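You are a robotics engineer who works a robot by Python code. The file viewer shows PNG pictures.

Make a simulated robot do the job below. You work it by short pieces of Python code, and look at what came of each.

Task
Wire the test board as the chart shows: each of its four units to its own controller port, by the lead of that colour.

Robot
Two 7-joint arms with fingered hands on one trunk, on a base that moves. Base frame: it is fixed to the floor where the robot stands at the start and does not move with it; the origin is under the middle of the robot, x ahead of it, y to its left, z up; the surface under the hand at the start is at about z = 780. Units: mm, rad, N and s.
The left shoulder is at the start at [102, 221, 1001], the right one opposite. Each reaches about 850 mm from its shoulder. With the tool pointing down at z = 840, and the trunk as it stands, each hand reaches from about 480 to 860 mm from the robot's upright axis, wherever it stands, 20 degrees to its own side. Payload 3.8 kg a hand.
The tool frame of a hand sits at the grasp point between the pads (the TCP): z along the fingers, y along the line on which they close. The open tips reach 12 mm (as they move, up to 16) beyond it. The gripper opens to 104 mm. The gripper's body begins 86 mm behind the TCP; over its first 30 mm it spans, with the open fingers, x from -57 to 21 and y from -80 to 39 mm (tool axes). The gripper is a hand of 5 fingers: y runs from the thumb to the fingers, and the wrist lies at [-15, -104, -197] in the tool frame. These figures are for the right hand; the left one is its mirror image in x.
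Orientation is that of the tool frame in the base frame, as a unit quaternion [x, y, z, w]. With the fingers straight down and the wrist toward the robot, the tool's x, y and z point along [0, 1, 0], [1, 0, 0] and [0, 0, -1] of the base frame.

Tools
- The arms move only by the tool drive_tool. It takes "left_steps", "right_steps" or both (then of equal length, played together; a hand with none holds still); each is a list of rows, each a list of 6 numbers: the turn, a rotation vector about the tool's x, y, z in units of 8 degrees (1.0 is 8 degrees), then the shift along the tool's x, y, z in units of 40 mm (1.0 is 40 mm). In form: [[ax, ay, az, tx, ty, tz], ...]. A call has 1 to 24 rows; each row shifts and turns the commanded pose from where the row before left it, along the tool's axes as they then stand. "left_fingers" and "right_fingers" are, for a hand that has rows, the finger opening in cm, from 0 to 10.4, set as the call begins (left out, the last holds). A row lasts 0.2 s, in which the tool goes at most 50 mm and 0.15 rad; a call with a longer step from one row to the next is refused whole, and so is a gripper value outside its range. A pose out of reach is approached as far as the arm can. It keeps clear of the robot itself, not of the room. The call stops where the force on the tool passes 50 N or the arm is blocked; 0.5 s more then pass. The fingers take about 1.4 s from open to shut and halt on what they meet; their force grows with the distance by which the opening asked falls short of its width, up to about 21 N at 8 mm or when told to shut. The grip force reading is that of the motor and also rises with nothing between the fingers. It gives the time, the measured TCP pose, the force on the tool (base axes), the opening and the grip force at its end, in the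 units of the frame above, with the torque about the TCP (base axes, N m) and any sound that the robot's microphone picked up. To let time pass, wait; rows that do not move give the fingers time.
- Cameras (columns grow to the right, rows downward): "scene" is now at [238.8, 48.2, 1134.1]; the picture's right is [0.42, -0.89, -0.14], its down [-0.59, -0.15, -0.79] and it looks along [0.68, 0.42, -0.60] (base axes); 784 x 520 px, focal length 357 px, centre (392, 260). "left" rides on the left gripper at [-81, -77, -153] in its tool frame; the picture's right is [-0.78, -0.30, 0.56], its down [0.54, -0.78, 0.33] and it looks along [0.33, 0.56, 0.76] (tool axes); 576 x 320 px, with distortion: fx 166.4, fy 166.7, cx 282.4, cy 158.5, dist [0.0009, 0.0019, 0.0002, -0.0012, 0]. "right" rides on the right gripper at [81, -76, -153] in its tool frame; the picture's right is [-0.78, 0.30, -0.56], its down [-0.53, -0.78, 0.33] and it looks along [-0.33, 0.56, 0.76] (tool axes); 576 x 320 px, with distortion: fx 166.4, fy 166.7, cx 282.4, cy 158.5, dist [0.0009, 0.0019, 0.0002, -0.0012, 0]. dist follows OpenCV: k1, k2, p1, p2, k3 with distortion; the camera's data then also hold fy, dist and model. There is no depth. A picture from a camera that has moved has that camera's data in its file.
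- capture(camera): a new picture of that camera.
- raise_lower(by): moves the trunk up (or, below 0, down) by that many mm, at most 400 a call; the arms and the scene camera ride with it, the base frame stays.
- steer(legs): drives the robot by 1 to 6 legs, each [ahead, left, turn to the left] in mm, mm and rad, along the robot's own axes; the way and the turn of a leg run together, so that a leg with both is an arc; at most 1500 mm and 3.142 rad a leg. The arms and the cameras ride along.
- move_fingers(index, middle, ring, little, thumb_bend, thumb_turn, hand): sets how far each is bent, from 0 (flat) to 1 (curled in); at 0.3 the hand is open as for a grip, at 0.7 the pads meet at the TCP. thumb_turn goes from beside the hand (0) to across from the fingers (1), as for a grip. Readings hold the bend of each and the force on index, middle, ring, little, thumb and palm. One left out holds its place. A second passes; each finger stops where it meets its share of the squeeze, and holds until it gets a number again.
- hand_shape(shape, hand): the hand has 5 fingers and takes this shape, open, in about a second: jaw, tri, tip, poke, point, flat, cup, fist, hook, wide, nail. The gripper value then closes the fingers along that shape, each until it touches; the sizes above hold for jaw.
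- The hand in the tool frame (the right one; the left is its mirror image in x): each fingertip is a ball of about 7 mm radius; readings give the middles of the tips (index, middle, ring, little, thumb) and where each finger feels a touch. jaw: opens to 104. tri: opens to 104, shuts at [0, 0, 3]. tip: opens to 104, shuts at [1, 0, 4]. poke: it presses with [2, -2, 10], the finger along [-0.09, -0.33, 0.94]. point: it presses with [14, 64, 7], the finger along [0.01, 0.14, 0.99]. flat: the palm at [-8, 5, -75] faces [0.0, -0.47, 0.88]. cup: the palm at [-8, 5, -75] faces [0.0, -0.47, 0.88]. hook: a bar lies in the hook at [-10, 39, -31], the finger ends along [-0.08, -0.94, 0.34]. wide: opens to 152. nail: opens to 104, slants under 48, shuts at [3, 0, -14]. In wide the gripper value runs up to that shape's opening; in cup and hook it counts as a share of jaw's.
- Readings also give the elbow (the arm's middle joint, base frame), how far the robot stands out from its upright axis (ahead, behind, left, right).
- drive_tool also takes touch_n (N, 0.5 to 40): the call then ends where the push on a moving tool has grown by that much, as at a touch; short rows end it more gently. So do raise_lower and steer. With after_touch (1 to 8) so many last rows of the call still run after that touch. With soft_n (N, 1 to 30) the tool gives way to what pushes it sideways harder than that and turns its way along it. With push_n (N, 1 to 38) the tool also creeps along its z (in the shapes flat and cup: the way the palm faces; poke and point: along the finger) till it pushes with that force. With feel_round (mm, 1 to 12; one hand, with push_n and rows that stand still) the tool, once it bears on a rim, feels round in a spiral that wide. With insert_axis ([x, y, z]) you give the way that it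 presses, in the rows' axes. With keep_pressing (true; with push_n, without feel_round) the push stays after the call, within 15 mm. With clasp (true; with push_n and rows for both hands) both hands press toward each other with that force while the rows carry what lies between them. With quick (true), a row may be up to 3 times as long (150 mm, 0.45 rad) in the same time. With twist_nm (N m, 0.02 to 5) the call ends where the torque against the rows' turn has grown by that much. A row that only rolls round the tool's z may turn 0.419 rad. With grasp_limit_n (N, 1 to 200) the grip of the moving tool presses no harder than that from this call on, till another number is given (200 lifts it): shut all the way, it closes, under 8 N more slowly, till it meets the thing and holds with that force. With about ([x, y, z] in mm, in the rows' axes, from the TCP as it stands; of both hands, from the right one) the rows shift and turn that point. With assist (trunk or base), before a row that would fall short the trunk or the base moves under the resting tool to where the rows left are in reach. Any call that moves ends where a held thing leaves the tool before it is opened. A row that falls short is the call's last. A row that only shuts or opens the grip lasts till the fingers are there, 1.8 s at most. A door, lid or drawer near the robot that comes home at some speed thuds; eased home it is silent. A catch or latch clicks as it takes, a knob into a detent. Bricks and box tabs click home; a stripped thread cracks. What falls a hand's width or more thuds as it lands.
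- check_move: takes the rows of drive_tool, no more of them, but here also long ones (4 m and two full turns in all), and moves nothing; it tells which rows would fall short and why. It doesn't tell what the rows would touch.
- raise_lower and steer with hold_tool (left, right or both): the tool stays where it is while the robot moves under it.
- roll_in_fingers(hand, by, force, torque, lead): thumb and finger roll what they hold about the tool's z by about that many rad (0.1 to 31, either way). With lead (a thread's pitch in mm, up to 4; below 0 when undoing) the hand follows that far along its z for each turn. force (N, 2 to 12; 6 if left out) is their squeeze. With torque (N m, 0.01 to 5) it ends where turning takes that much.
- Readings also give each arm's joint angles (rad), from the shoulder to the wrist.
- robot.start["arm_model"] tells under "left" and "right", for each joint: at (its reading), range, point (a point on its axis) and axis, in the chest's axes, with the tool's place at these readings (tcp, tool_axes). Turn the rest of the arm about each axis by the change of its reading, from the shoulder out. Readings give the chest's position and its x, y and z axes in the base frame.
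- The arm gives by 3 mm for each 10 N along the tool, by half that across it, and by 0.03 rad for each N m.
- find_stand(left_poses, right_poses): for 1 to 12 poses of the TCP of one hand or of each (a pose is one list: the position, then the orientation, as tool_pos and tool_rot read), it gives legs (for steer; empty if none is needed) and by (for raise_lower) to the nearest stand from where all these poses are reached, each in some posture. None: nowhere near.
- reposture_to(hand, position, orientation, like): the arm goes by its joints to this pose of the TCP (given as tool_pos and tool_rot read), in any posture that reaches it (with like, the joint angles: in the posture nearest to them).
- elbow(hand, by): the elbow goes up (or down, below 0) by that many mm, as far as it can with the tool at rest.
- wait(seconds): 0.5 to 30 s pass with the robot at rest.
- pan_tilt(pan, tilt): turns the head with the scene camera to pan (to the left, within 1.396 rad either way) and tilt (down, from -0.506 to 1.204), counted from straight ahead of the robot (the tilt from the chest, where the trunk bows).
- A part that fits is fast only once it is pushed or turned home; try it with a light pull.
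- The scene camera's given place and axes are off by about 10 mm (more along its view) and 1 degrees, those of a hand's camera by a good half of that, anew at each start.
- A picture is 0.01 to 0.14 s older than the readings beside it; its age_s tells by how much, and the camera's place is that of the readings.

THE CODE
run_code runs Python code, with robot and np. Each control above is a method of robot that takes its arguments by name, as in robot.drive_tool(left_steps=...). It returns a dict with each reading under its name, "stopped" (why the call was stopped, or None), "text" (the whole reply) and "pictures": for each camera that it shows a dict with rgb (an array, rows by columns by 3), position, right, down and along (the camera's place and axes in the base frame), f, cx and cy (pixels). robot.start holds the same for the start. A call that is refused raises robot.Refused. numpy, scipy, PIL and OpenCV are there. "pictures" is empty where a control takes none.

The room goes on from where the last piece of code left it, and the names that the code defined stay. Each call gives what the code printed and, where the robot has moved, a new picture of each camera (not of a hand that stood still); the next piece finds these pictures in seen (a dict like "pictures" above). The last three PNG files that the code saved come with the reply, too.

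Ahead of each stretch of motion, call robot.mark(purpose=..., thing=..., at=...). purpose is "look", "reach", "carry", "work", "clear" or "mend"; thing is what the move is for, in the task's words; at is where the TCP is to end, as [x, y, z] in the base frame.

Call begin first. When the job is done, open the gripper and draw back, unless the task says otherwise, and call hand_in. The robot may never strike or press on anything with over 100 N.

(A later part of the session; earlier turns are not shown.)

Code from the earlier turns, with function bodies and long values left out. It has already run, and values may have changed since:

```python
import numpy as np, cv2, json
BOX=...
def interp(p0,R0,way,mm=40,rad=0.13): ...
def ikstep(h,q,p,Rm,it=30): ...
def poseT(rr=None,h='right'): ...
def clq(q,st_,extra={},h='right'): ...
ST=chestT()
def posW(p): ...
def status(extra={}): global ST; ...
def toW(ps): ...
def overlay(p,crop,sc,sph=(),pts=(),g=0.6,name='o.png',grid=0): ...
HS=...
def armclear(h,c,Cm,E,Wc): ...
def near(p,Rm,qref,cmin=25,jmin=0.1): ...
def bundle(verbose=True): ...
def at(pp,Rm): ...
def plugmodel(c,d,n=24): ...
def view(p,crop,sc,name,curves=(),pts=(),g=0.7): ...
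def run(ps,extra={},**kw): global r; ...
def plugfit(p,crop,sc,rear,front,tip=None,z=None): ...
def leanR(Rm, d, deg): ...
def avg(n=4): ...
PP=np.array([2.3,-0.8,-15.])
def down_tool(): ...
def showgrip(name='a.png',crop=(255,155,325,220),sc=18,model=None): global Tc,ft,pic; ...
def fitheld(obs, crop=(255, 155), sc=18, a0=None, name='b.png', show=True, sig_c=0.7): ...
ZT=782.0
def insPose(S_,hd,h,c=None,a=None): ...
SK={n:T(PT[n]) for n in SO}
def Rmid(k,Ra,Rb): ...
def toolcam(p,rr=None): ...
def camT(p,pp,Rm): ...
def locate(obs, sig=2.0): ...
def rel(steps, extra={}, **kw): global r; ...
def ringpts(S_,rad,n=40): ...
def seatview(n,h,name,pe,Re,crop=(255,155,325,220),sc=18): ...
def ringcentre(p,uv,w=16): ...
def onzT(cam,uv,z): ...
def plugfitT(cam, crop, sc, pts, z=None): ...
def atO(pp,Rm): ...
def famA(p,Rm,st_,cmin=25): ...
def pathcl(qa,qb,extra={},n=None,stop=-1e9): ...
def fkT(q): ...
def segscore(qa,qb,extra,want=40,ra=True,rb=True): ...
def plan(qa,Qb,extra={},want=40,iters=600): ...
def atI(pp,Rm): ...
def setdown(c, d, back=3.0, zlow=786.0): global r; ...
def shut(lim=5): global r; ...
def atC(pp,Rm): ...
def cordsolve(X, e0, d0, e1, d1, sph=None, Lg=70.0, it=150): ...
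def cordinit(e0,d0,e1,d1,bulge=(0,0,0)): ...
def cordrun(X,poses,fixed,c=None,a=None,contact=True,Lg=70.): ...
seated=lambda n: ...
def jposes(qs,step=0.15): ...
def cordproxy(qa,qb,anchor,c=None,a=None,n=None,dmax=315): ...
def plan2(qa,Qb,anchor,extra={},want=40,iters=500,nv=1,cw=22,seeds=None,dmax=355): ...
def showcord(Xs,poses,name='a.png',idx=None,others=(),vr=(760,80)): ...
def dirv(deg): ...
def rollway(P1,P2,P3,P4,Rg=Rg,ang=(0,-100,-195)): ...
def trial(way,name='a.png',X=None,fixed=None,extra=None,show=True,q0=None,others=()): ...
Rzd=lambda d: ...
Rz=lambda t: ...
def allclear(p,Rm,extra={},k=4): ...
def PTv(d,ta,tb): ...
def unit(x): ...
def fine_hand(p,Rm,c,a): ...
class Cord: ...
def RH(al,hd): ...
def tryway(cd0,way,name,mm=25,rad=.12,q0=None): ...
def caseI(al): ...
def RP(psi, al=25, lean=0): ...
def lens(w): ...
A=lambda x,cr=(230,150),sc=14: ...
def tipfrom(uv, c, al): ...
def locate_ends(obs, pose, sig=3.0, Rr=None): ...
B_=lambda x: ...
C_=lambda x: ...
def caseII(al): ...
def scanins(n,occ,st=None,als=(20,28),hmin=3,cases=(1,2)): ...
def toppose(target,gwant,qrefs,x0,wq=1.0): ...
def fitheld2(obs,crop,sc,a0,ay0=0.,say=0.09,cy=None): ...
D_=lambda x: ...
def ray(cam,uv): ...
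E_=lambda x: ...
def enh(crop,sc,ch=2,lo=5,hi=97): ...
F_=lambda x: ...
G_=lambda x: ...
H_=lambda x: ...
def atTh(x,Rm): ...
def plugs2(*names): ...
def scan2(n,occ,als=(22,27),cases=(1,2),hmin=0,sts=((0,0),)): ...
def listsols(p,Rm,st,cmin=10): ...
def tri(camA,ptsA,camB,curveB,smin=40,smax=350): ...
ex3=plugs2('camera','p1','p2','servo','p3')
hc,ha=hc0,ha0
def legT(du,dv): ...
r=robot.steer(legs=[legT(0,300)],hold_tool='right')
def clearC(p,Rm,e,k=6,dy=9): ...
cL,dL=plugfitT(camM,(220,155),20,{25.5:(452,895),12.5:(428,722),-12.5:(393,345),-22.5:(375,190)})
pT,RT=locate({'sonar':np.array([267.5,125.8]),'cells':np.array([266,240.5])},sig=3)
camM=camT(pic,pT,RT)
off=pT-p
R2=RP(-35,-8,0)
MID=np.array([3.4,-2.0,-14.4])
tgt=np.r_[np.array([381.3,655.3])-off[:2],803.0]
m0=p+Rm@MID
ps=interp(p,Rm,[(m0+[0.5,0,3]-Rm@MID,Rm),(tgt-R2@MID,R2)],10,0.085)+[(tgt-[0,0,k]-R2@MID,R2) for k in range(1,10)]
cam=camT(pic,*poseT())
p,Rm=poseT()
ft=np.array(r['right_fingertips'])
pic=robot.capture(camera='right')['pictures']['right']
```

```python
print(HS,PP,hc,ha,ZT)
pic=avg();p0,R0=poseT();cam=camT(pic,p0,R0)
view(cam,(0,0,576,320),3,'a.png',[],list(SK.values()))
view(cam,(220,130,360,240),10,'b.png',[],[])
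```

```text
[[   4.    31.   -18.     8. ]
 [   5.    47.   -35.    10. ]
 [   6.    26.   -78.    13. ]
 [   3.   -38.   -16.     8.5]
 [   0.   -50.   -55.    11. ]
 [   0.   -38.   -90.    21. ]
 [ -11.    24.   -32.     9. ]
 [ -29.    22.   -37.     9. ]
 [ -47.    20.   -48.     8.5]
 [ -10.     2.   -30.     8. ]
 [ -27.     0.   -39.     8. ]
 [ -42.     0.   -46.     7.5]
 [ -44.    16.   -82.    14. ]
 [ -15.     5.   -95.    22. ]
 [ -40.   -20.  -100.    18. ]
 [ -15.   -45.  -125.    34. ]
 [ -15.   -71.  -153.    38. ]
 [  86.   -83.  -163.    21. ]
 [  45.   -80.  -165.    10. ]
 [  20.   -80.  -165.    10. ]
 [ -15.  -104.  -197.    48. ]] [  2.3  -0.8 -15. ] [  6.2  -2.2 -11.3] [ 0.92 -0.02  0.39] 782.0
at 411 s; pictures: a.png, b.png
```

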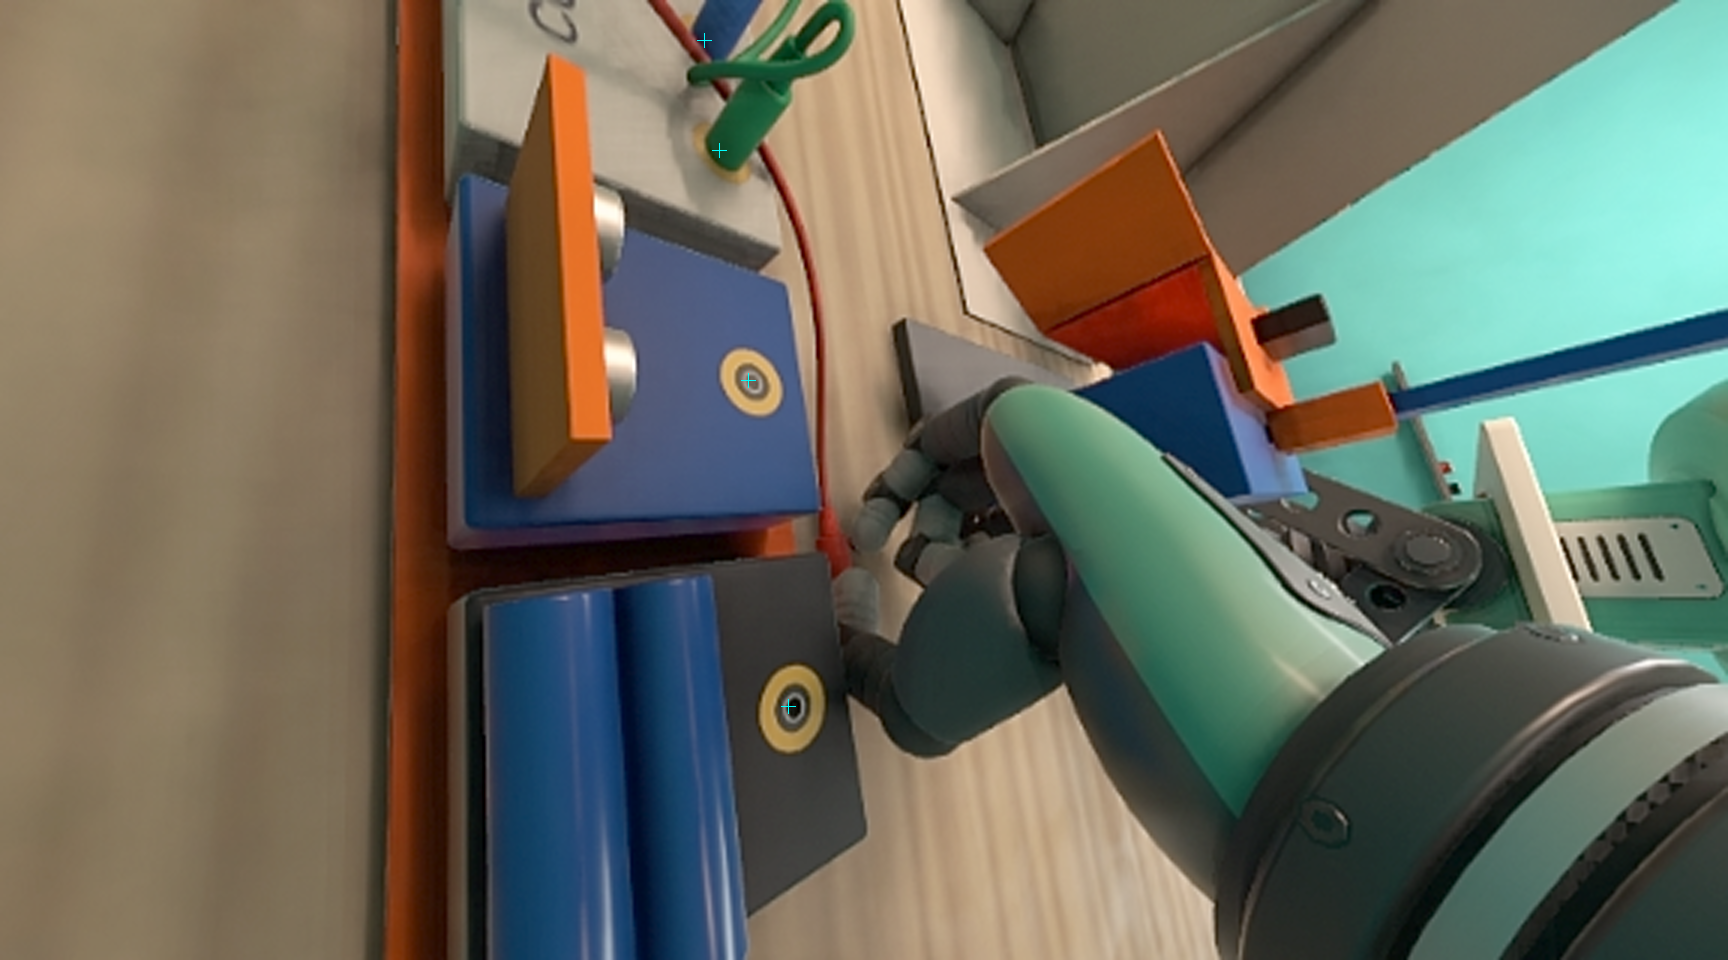

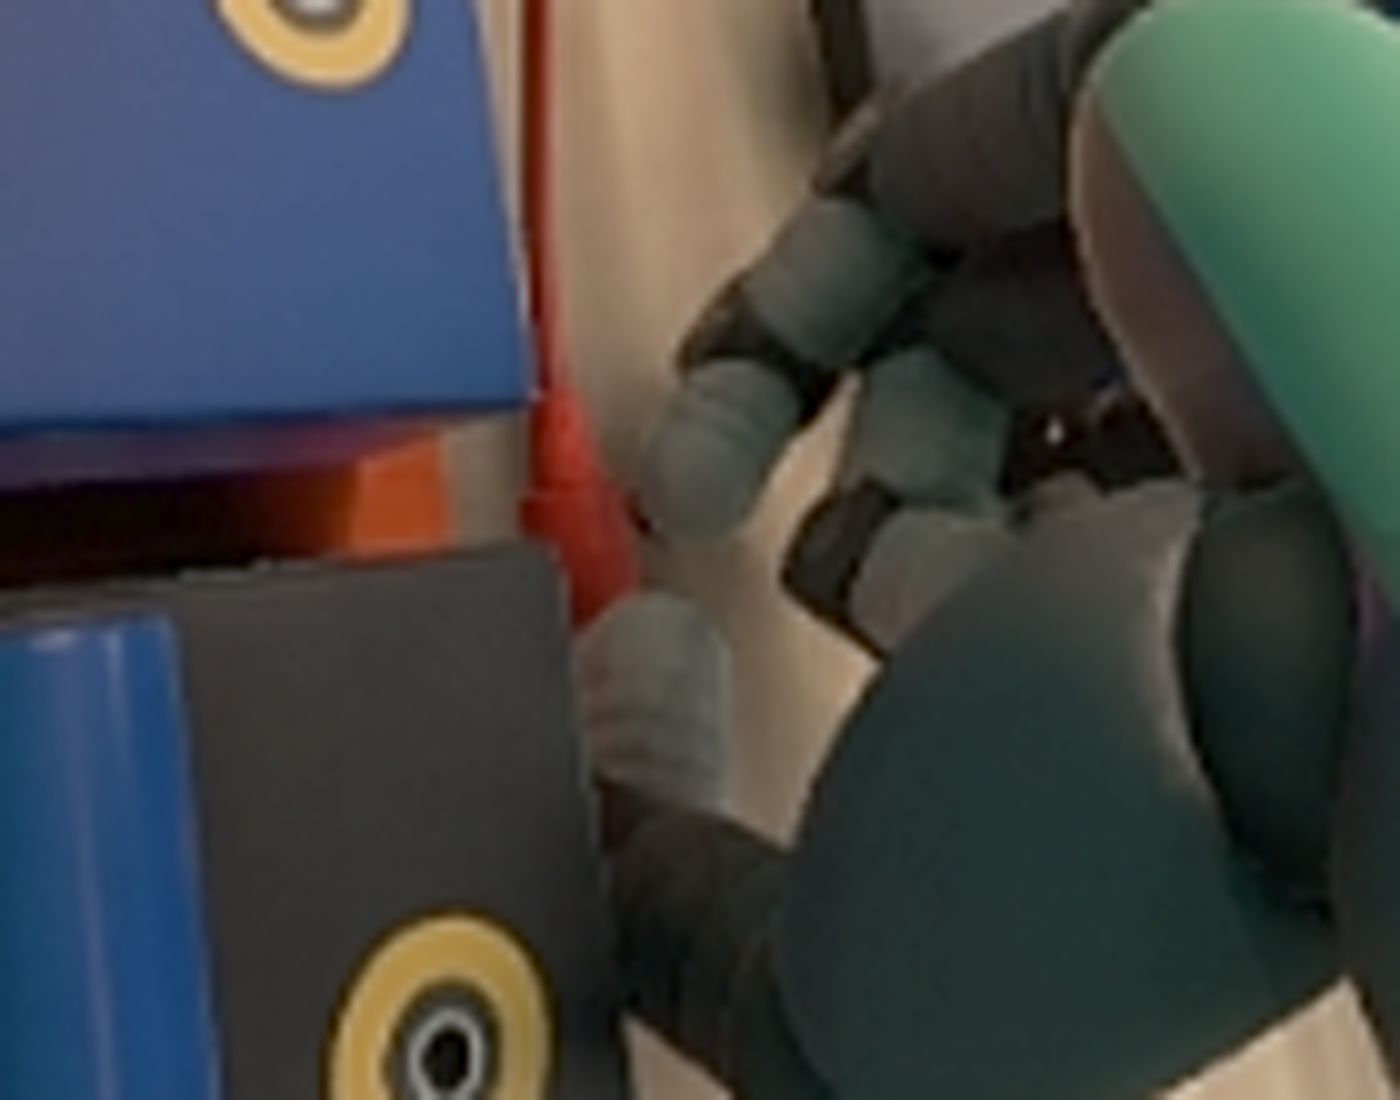

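```python
ex3=plugs2('camera','p1','p2','servo','p3')
p0,R0=poseT();ftt=np.array(r['right_fingertips']);pm=(ftt[0]+ftt[4])/2;P0=p0+R0@pm;print('pinch mid',P0,pm,[p0+R0@f for f in ftt])
def cl2(p,Rm,dy=5,k=4):
    c=clearC(p,Rm,ex3,9,dy);return [x for x in c if x[1] not in('table','plate')][:k]
for du,dv in((0,0),(-3,25),(-6,50),(-10,70),(-20,75),(-30,75)):
    print('---',du,dv)
    for psi in(-50,-35,-20):
        for al in(-20,-8,5,15):
            Rm=RP(psi,al,0);p=P0+[du,dv,0]-Rm@pm
            q,e=ikstep('right',r['right_joint angles'],ST[1].T@(p-ST[0]),ST[1].T@Rm,100);a,_,E=clq(q,ST,ex3)
            print(psi,al,[(x[0],x[1],x[2]) for x in cl2(p,Rm,k=3)],'arm %.0f e %.1f'%(a,e))
```

```text
pinch mid [378.93 654.4  799.03] [  2.95  -0.6  -14.5 ] [array([372.97, 644.78, 798.3 ]), array([375.06, 661.86, 832.  ]), array([365.16, 672.43, 843.81]), array([356.64, 680.28, 851.8 ]), array([384.9 , 664.03, 799.77])]
--- 0 0
-50 -20 [(-0.6, 'board', 3), (23.7, 'fcells', 5), (27.3, 'scanbody', 8)] arm 54 e 0.0
-50 -8 [(-0.4, 'board', 3), (25.3, 'scanbody', 12), (28.1, 'chart2', 20)] arm 28 e 0.0
-50 5 [(-0.2, 'board', 3), (11.8, 'chart2', 20), (25.4, 'scanbody', 7)] arm 11 e 0.0
-50 15 [(-0.0, 'board', 3), (10.8, 'chart2', 20), (19.8, 'scanbase', 7)] arm 10 e 0.0
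-35 -20 [(5.5, 'board', 3), (21.9, 'scanbody', 8), (26.2, 'fcells', 5)] arm 27 e 0.0
-35 -8 [(5.8, 'board', 3), (16.1, 'scanbody', 8), (17.3, 'chart2', 20)] arm 17 e 0.0
-35 5 [(6.0, 'board', 3), (11.7, 'scanbody', 12), (24.0, 'chart2', 20)] arm 24 e 0.0
-35 15 [(6.3, 'board', 3), (11.8, 'scanbody', 12), (18.6, 'scanbase', 7)] arm 36 e 0.0
-20 -20 [(7.3, 'board', 4), (9.3, 'chart2', 20), (22.0, 'scanbody', 8)] arm 9 e 0.0
-20 -8 [(12.5, 'board', 4), (13.3, 'scanbody', 8), (21.7, 'chart2', 20)] arm 21 e 0.0
-20 5 [(2.2, 'scanbody', 12), (13.6, 'board', 3), (25.6, 'scanbase', 7)] arm 45 e 0.0
-20 15 [(-4.4, 'scanbody', 12), (13.8, 'board', 3), (19.0, 'scanbase', 7)] arm 63 e 0.0
--- -3 25
-50 -20 [(2.4, 'board', 3), (26.1, 'fcells', 5), (29.0, 'chart2', 20)] arm 29 e 0.0
-50 -8 [(2.6, 'board', 3), (5.8, 'chart2', 20), (28.4, 'scanbody', 1)] arm 5 e 0.0
-50 5 [(0.7, 'chart2', 20), (2.8, 'board', 3), (25.5, 'scanbody', 1)] arm 0 e 0.0
-50 15 [(3.0, 'board', 3), (10.7, 'chart2', 20), (23.2, 'scanbody', 1)] arm 10 e 0.0
-35 -20 [(3.2, 'chart2', 20), (6.1, 'board', 4), (28.7, 'fcells', 5)] arm 3 e 0.0
-35 -8 [(1.3, 'chart2', 20), (8.8, 'board', 3), (30.1, 'scanbody', 12)] arm 1 e 0.0
-35 5 [(9.0, 'board', 3), (20.4, 'chart2', 20), (24.5, 'scanbase', 7)] arm 20 e 0.0
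-35 15 [(9.3, 'board', 3), (18.8, 'scanbase', 7), (29.2, 'scanbody', 7)] arm 38 e 0.0
-20 -20 [(-10.0, 'chart2', 20), (8.6, 'board', 4), (25.1, 'scanbody', 8)] arm -10 e 0.0
-20 -8 [(13.9, 'chart2', 20), (14.6, 'board', 4), (20.7, 'scanbody', 8)] arm 14 e 0.0
-20 5 [(16.6, 'board', 3), (17.5, 'scanbody', 12), (24.0, 'scanbase', 7)] arm 44 e 0.0
-20 15 [(16.8, 'board', 3), (17.4, 'scanbase', 7), (18.4, 'scanbody', 12)] arm 65 e 0.0
--- -6 50
-50 -20 [(4.1, 'chart2', 20), (6.2, 'board', 3), (27.9, 'scanbase', 1)] arm 4 e 0.0
-50 -8 [(-12.6, 'chart2', 20), (6.5, 'board', 3), (27.3, 'scanbase', 1)] arm -13 e 0.0
-50 5 [(0.5, 'chart2', 20), (6.7, 'board', 3), (26.3, 'scanbase', 1)] arm 0 e 0.0
-50 15 [(7.0, 'board', 3), (13.3, 'chart2', 20), (25.3, 'scanbase', 1)] arm 13 e 0.0
-35 -20 [(-19.7, 'chart2', 20), (12.9, 'board', 4), (31.3, 'fcells', 5)] arm -20 e 0.0
-35 -8 [(-4.9, 'chart2', 20), (14.5, 'board', 3), (33.6, 'scanbase', 1)] arm -5 e 0.0
-35 5 [(14.8, 'board', 3), (22.8, 'chart2', 20), (31.3, 'scanbase', 1)] arm 23 e 0.0
-35 15 [(15.1, 'board', 3), (23.8, 'chart2', 17), (29.1, 'scanbase', 1)] arm 40 e 0.0
-20 -20 [(-18.7, 'chart2', 20), (21.6, 'board', 4), (37.5, 'fcells', 5)] arm -19 e 0.0
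-20 -8 [(14.9, 'chart2', 20), (22.9, 'board', 3), (36.3, 'scanbase', 7)] arm 15 e 0.0
-20 5 [(9.4, 'chart2', 17), (23.3, 'board', 3), (30.0, 'scanbase', 7)] arm 47 e 0.0
-20 15 [(17.1, 'chart2', 17), (23.5, 'board', 3), (25.4, 'scanbase', 7)] arm 68 e 0.0
--- -10 70
-50 -20 [(-15.3, 'chart2', 20), (20.2, 'board', 4), (29.7, 'scanbase', 1)] arm -16 e 0.0
-50 -8 [(-17.5, 'chart2', 20), (22.4, 'board', 3), (30.9, 'scanbase', 1)] arm -18 e 0.0
-50 5 [(3.9, 'chart2', 20), (22.7, 'board', 3), (32.0, 'scanbase', 1)] arm 4 e 0.0
-50 15 [(13.2, 'chart2', 4), (23.0, 'board', 3), (32.7, 'scanbase', 1)] arm 17 e 0.0
-35 -20 [(-30.5, 'chart2', 20), (29.9, 'board', 4), (33.9, 'scanbase', 1)] arm -31 e 0.0
-35 -8 [(-1.6, 'chart2', 20), (30.7, 'board', 3), (33.3, 'scanbase', 1)] arm -2 e 0.0
-35 5 [(13.9, 'chart2', 4), (31.0, 'board', 3), (32.3, 'scanbase', 1)] arm 26 e 0.0
-35 15 [(9.9, 'chart2', 17), (31.3, 'board', 3), (31.4, 'scanbase', 1)] arm 44 e 0.0
-20 -20 [(-15.3, 'chart2', 20), (33.8, 'board', 2), (41.7, 'scanbase', 1)] arm -15 e 0.0
-20 -8 [(3.5, 'chart2', 18), (38.6, 'board', 3), (39.8, 'scanbase', 1)] arm 18 e 0.0
-20 5 [(-8.2, 'chart2', 17), (37.2, 'scanbase', 1), (38.9, 'board', 3)] arm 50 e 0.0
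-20 15 [(14.6, 'chart2', 17), (35.0, 'scanbase', 1), (39.1, 'board', 3)] arm 71 e 0.0
--- -20 75
-50 -20 [(-17.0, 'chart2', 20), (25.8, 'board', 4), (28.0, 'scanbase', 1)] arm -17 e 0.0
-50 -8 [(-9.0, 'chart2', 20), (30.3, 'scanbase', 1), (32.6, 'board', 3)] arm -9 e 0.0
-50 5 [(12.6, 'chart2', 20), (32.5, 'scanbase', 1), (33.0, 'board', 3)] arm 12 e 0.0
-50 15 [(12.9, 'chart2', 4), (33.2, 'board', 3), (34.0, 'scanbase', 1)] arm 25 e 0.0
-35 -20 [(-22.6, 'chart2', 20), (29.2, 'scanbase', 1), (37.0, 'board', 4)] arm -23 e 0.0
-35 -8 [(7.1, 'chart2', 20), (29.7, 'scanbase', 1), (39.3, 'scanbody', 1)] arm 7 e 0.0
-35 5 [(11.0, 'chart2', 17), (29.9, 'scanbase', 1), (39.2, 'scanbody', 1)] arm 35 e 0.0
-35 15 [(14.5, 'chart2', 17), (30.0, 'scanbase', 1), (39.5, 'scanbody', 1)] arm 52 e 0.0
-20 -20 [(-6.6, 'chart2', 20), (35.2, 'scanbase', 1), (40.6, 'board', 2)] arm -7 e 0.0
-20 -8 [(5.0, 'chart2', 17), (33.9, 'scanbase', 1), (43.7, 'scanbody', 1)] arm 27 e 0.0
-20 5 [(-3.6, 'chart2', 17), (32.2, 'scanbase', 1), (41.5, 'scanbody', 1)] arm 59 e 0.0
-20 15 [(21.7, 'chart2', 3), (30.7, 'scanbase', 1), (40.1, 'scanbody', 1)] arm 80 e 0.0
--- -30 75
-50 -20 [(-12.0, 'chart2', 20), (26.1, 'scanbase', 1), (29.7, 'board', 4)] arm -12 e 0.0
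-50 -8 [(-0.3, 'chart2', 20), (29.2, 'scanbase', 1), (36.7, 'scanbody', 1)] arm -1 e 0.0
-50 5 [(20.6, 'chart2', 4), (32.0, 'scanbase', 1), (39.6, 'scanbody', 1)] arm 21 e 0.0
-50 15 [(19.2, 'chart2', 4), (33.9, 'scanbase', 1), (40.6, 'board', 3)] arm 34 e 0.0
-35 -20 [(-13.9, 'chart2', 20), (24.7, 'scanbase', 1), (33.5, 'scanbody', 1)] arm -14 e 0.0
-35 -8 [(15.7, 'chart2', 20), (26.1, 'scanbase', 1), (33.8, 'scanbody', 1)] arm 16 e 0.0
-35 5 [(14.0, 'chart2', 17), (27.4, 'scanbase', 1), (34.6, 'scanbody', 1)] arm 43 e 0.0
-35 15 [(22.5, 'chart2', 17), (28.2, 'scanbase', 1), (35.5, 'scanbody', 1)] arm 61 e 0.0
-20 -20 [(2.0, 'chart2', 20), (28.5, 'scanbase', 1), (38.1, 'scanbody', 1)] arm 2 e 0.0
-20 -8 [(-1.0, 'chart2', 17), (28.1, 'scanbase', 1), (36.5, 'scanbody', 1)] arm 36 e 0.0
-20 5 [(4.8, 'chart2', 17), (27.3, 'scanbase', 1), (35.0, 'scanbody', 1)] arm 68 e 0.0
-20 15 [(25.9, 'chart2', 3), (26.5, 'scanbase', 1), (34.1, 'scanbody', 1)] arm 89 e 0.0
at 411 s; pictures: none, as the robot has not moved
```

```python
def gclear(u,v,hd,al,lean=0):
    Rm=RP(hd-180,al,lean);d=dirv(hd);p,_=at(np.array([u,v,790.])-3*d,Rm)
    c=[x for x in allclear(p,Rm,ex3,9) if x[1]!='table'];return c[0],p,Rm
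for al in(-20,-27):
  for hd in(75,90,105,120):
    print('al',al,'hd',hd)
    for u in(372,364,356,348):
        print('   u',u,' | '.join('%d: %4.0f %-8s%2d'%(v,*gclear(u,v,hd,al)[0]) for v in(670,685,700,715,730,745)))
```

```text
al -20 hd 75
   u 372 670:   -8 plate    3 | 685:   -8 plate    3 | 700:   -8 plate    3 | 715:   -8 plate    3 | 730:   -8 plate    3 | 745:   -5 plate    3
   u 364 670:   -4 plate    3 | 685:   -4 plate    3 | 700:   -4 plate    3 | 715:   -4 plate    3 | 730:   -4 plate    3 | 745:   -3 plate    3
   u 356 670:   -4 scanbase 0 | 685:    3 board    4 | 700:    3 board    4 | 715:    3 board    4 | 730:    3 board    4 | 745:    3 board    4
   u 348 670:   -6 scanbody 2 | 685:    1 scanbody 2 | 700:   10 board    4 | 715:   10 board    4 | 730:   10 board    4 | 745:   10 board    4
al -20 hd 90
   u 372 670:   -8 plate    3 | 685:   -8 plate    3 | 700:   -8 plate    3 | 715:   -8 plate    3 | 730:   -8 plate    3 | 745:    2 board    4
   u 364 670:   -7 plate    3 | 685:   -7 plate    3 | 700:   -7 plate    3 | 715:   -7 plate    3 | 730:   -7 plate    3 | 745:    2 board    4
   u 356 670:   -5 scanbody 1 | 685:   -1 board    4 | 700:   -1 board    4 | 715:   -1 board    4 | 730:   -1 board    4 | 745:    4 board    4
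   u 348 670:   -6 scanbase 0 | 685:   -0 scanbase 0 | 700:    6 board    4 | 715:    6 board    4 | 730:    6 board    4 | 745:    9 board    4
al -20 hd 105
   u 372 670:   -8 plate    3 | 685:   -8 plate    3 | 700:   -8 plate    3 | 715:   -8 plate    3 | 730:   -1 plate    3 | 745:   14 board    4
   u 364 670:   -6 plate    3 | 685:   -6 plate    3 | 700:   -6 plate    3 | 715:   -6 plate    3 | 730:   -0 plate    3 | 745:   14 board    4
   u 356 670:   -5 scanbody 1 | 685:   -2 board    4 | 700:   -2 board    4 | 715:   -2 board    4 | 730:    1 board    4 | 745:   14 board    4
   u 348 670:  -10 scanbody 1 | 685:   -6 scanbase 0 | 700:    4 board    4 | 715:    4 board    4 | 730:    6 board    4 | 745:   17 board    4
al -20 hd 120
   u 372 670:   -8 plate    3 | 685:   -8 plate    3 | 700:   -8 plate    3 | 715:   -6 plate    3 | 730:    1 chart2  20 | 745:  -14 chart2  20
   u 364 670:   -4 plate    3 | 685:   -4 plate    3 | 700:   -4 plate    3 | 715:   -3 plate    3 | 730:    1 chart2  20 | 745:  -14 chart2  20
   u 356 670:   -1 board    4 | 685:   -1 board    4 | 700:   -1 board    4 | 715:    1 board    4 | 730:    2 chart2  20 | 745:  -13 chart2  20
   u 348 670:   -5 scanbody 1 | 685:   -5 scanbody 1 | 700:    0 scanbase 0 | 715:    6 board    4 | 730:    3 chart2  20 | 745:  -11 chart2  20
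al -27 hd 75
   u 372 670:   -8 plate    3 | 685:   -8 plate    3 | 700:   -8 plate    3 | 715:   -8 plate    3 | 730:   -8 plate    3 | 745:   -5 board    4
   u 364 670:   -4 plate    3 | 685:   -4 plate    3 | 700:   -4 plate    3 | 715:   -4 plate    3 | 730:   -4 plate    3 | 745:   -3 board    4
   u 356 670:   -4 scanbase 0 | 685:    1 scanbody 2 | 700:    4 board    4 | 715:    4 board    4 | 730:    4 board    4 | 745:    4 board    4
   u 348 670:   -8 scanbody 2 | 685:   -6 scanbody 2 | 700:    8 scanbody 2 | 715:   11 board    4 | 730:   11 board    4 | 745:   11 board    4
al -27 hd 90
   u 372 670:   -8 plate    3 | 685:   -8 plate    3 | 700:   -8 plate    3 | 715:   -8 plate    3 | 730:   -8 plate    3 | 745:   -3 board    4
   u 364 670:   -7 plate    3 | 685:   -7 plate    3 | 700:   -7 plate    3 | 715:   -7 plate    3 | 730:   -7 plate    3 | 745:   -3 board    4
   u 356 670:   -8 scanbody 1 | 685:   -2 board    4 | 700:   -2 board    4 | 715:   -2 board    4 | 730:   -2 board    4 | 745:   -0 board    4
   u 348 670:   -8 scanbody 1 | 685:   -1 scanbase 0 | 700:    5 board    4 | 715:    5 board    4 | 730:    5 board    4 | 745:    6 board    4
al -27 hd 105
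   u 372 670:   -8 plate    3 | 685:   -8 plate    3 | 700:   -8 plate    3 | 715:   -8 plate    3 | 730:   -4 board    4 | 745:   -1 fsonar  17
   u 364 670:   -6 plate    3 | 685:   -6 plate    3 | 700:   -6 plate    3 | 715:   -6 plate    3 | 730:   -4 board    4 | 745:   -1 fsonar  17
   u 356 670:   -4 scanbody 1 | 685:   -4 board    4 | 700:   -4 board    4 | 715:   -4 board    4 | 730:   -3 board    4 | 745:   -1 fsonar  17
   u 348 670:  -10 scanbody 1 | 685:   -6 scanbase 0 | 700:    0 fsonar  17 | 715:    0 fsonar  17 | 730:    0 fsonar  17 | 745:    0 fsonar  17
al -27 hd 120
   u 372 670:   -8 plate    3 | 685:   -8 plate    3 | 700:   -8 plate    3 | 715:   -6 plate    3 | 730:    8 board    4 | 745:    7 chart2  20
   u 364 670:   -5 board    4 | 685:   -5 board    4 | 700:   -5 board    4 | 715:   -4 board    4 | 730:    7 fsonar  17 | 745:    5 chart2  20
   u 356 670:   -4 board    4 | 685:   -4 board    4 | 700:   -4 board    4 | 715:   -4 board    4 | 730:    2 fsonar  17 | 745:    4 chart2  20
   u 348 670:   -4 scanbody 1 | 685:   -4 scanbody 1 | 700:   -1 fsonar  17 | 715:   -1 fsonar  17 | 730:    0 fsonar  17 | 745:    4 chart2  20
at 411 s; pictures: none, as the robot has not moved
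```

```python
def midT():
    p,Rm=poseT();f=np.array(r['right_fingertips']);m=(f[0]+f[4])/2;return p+Rm@m,m
def tipsT():
    p,Rm=poseT();f=np.array(r['right_fingertips']);print('   index',p+Rm@f[0],'thumb',p+Rm@f[4],'touch',[None if t is None else (p+Rm@np.array(t)).round(1).tolist() for t in (r.get('right_touch') or [])])
P0,pm=midT()
robot.mark(purpose='work',thing='red lead plug, dragged clear of the board',at=posW(np.array([352.,715,785])))
ps=[(P0-RP(-35,-8)@pm,RP(-35,-8))]*3
for k in range(1,10):
    Rm=RP(-35,-8+13*k/9);ps.append((P0+np.array([-3,22,0])*k/9-Rm@pm,Rm))
p0,R0=poseT();ps=[(p0,R0)]*3+ps[3:]
run(ps,ex3,push_n=3.5,insert_axis=down_tool());tipsT()
pic=avg();p0,R0=poseT();cam=camT(pic,p0,R0)
view(cam,(220,130,360,240),10,'b.png',[],[])
```

```text
stop: None t 414.2 tcpT [375.87 676.5  781.1 ] z-axis [0.07, -0.05, -1.0] F [ 0.97 -0.8   0.5 ] w 7.9 grip 0.1 [0.0, 0.0, 0.1, 0.0, 0.1, 0.0]
   q [-0.571, 1.972, -0.791, 1.634, -0.876, 0.874, -0.086] elbow [ 297.64  746.29 1284.8 ] armcl 17 hand -1 ('plate', 3) chest [-210.81  754.55 1225.4 ]
   ['stops so far: 1']
   pinch [377.2  676.52 796.24] err [ 1.65 -0.38 -3.23] rot 0.006
   index [371.48 666.6  794.61] thumb [384.5  685.44 795.82] touch []
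at 415 s; pictures: scene, right, b.png
```

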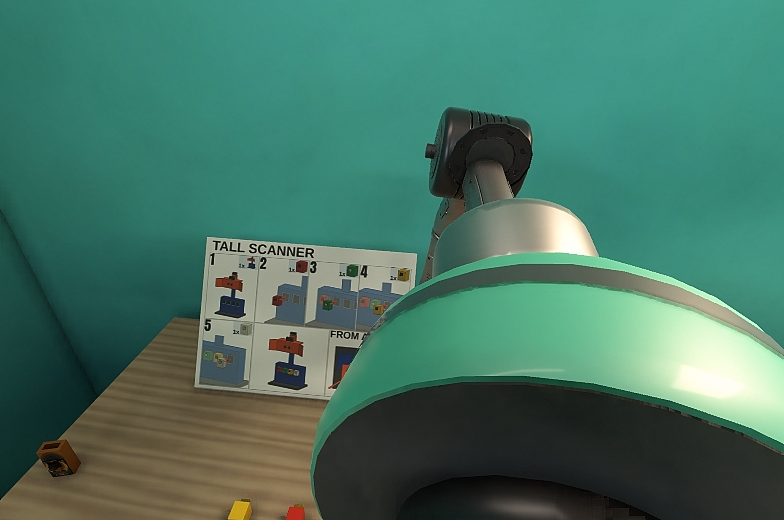

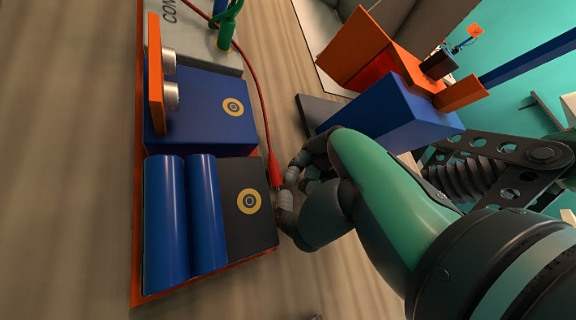

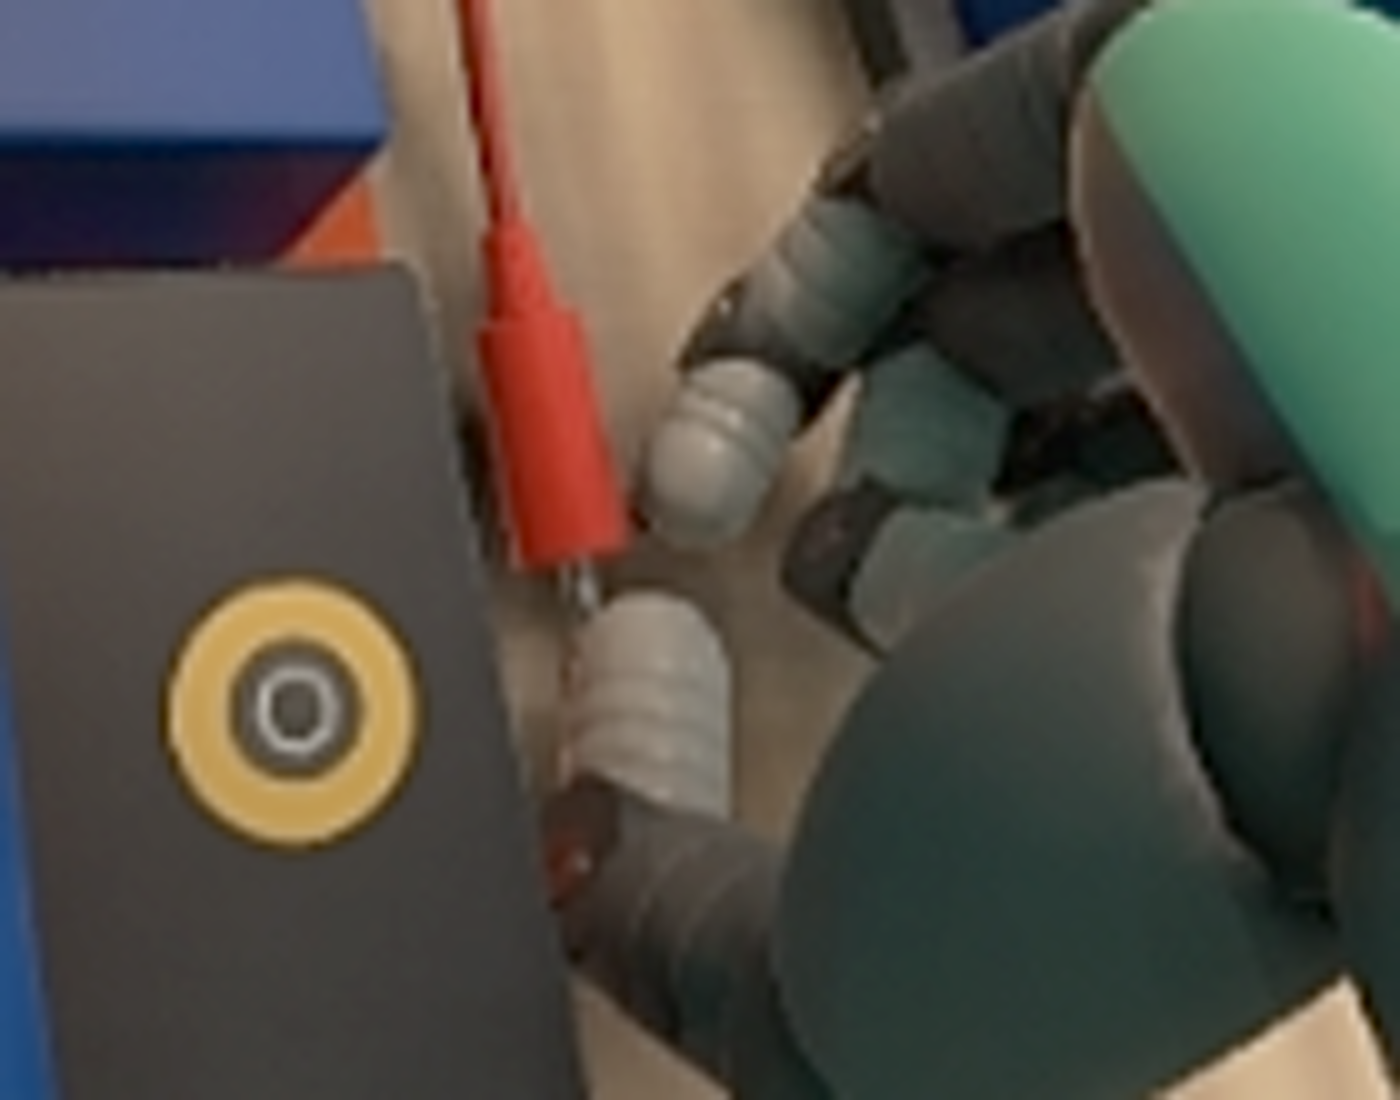

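```python
c,d=plugfitT(cam,(220,130),10,{-12.5:(531,322),12.5:(573,556),-22.5:(508,232)})
view(cam,(220,130,360,240),10,'b.png',plugmodel(c,d),[])
view(cam,(150,0,350,200),7,'a.png',[],[])
print(r['text'])
```

```text
plug [382.82 658.12 788.  ] dir [0.013, 1.0, 0.0] res [-0.33  0.14  0.02 -0.64  0.25  0.59]
time_s: 414.2
left_tool_pos: [-256.0, 985.8, 1310.9]
left_tool_rot: [0.071, 0.92, -0.325, 0.206]
left_ft_force: [-0.3, 0.5, -0.9]
left_torque: [0.04, 0.04, 0.0]
left_gripper_width: 103.7
left_finger_force: 0.0
left_shape: jaw
left_bend: [0.3, 0.3, 0.3, 0.3, 0.3, 0.97]
left_finger forces: [0.1, 0.1, 0.1, 0.0, 0.0, 0.0]
left_fingertips: [[-5.2, 57.9, 3.3], [11.0, 59.3, 3.2], [28.2, 60.2, 0.2], [43.4, 57.2, -18.8], [0.4, -58.9, 3.1]]
left_joint angles: [0.271, 1.873, 0.408, 1.686, 2.461, -1.962, 0.524]
left_elbow: [-423.5, 759.0, 1323.8]
right_tool_pos: [663.5, 722.9, 781.1]
right_tool_rot: [0.977, -0.209, 0.04, 0.008]
right_ft_force: [1.1, -0.6, 0.5]
right_torque: [-0.02, 0.01, 0.0]
right_gripper_width: 7.9
right_finger_force: 0.1
right_shape: nail
right_bend: [0.74, 0.93, 0.95, 0.96, 0.5, 1.0]
right_finger forces: [0.0, 0.0, 0.1, 0.0, 0.1, 0.0]
right_fingertips: [[3.2, 10.6, -13.3], [-9.1, -4.3, -46.1], [-24.8, -7.2, -55.8], [-37.3, -8.7, -62.1], [3.1, -12.3, -14.5]]
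right_joint angles: [-0.571, 1.972, -0.791, 1.634, -0.876, 0.874, -0.086]
right_elbow: [573.4, 776.5, 1284.8]
right joints allow a turn about the tool's z of: [4.014, -1.745]
trunk travel left (down, up): [-295.0, 161.0]
robot x, y, heading: [78.3, 700.6, 1.522]
stands out: [359.0, 367.0, 564.0, 651.0]
chest position: [72.7, 687.7, 1225.4]
chest axes: [[0.047, 0.9965, -0.0698], [-0.9989, 0.0471, 0.0], [0.0032, 0.0697, 0.9976]]
head pan, tilt: [-1.25, 0.501]
stops so far: 1
at 415 s; pictures: b.png, a.png
```

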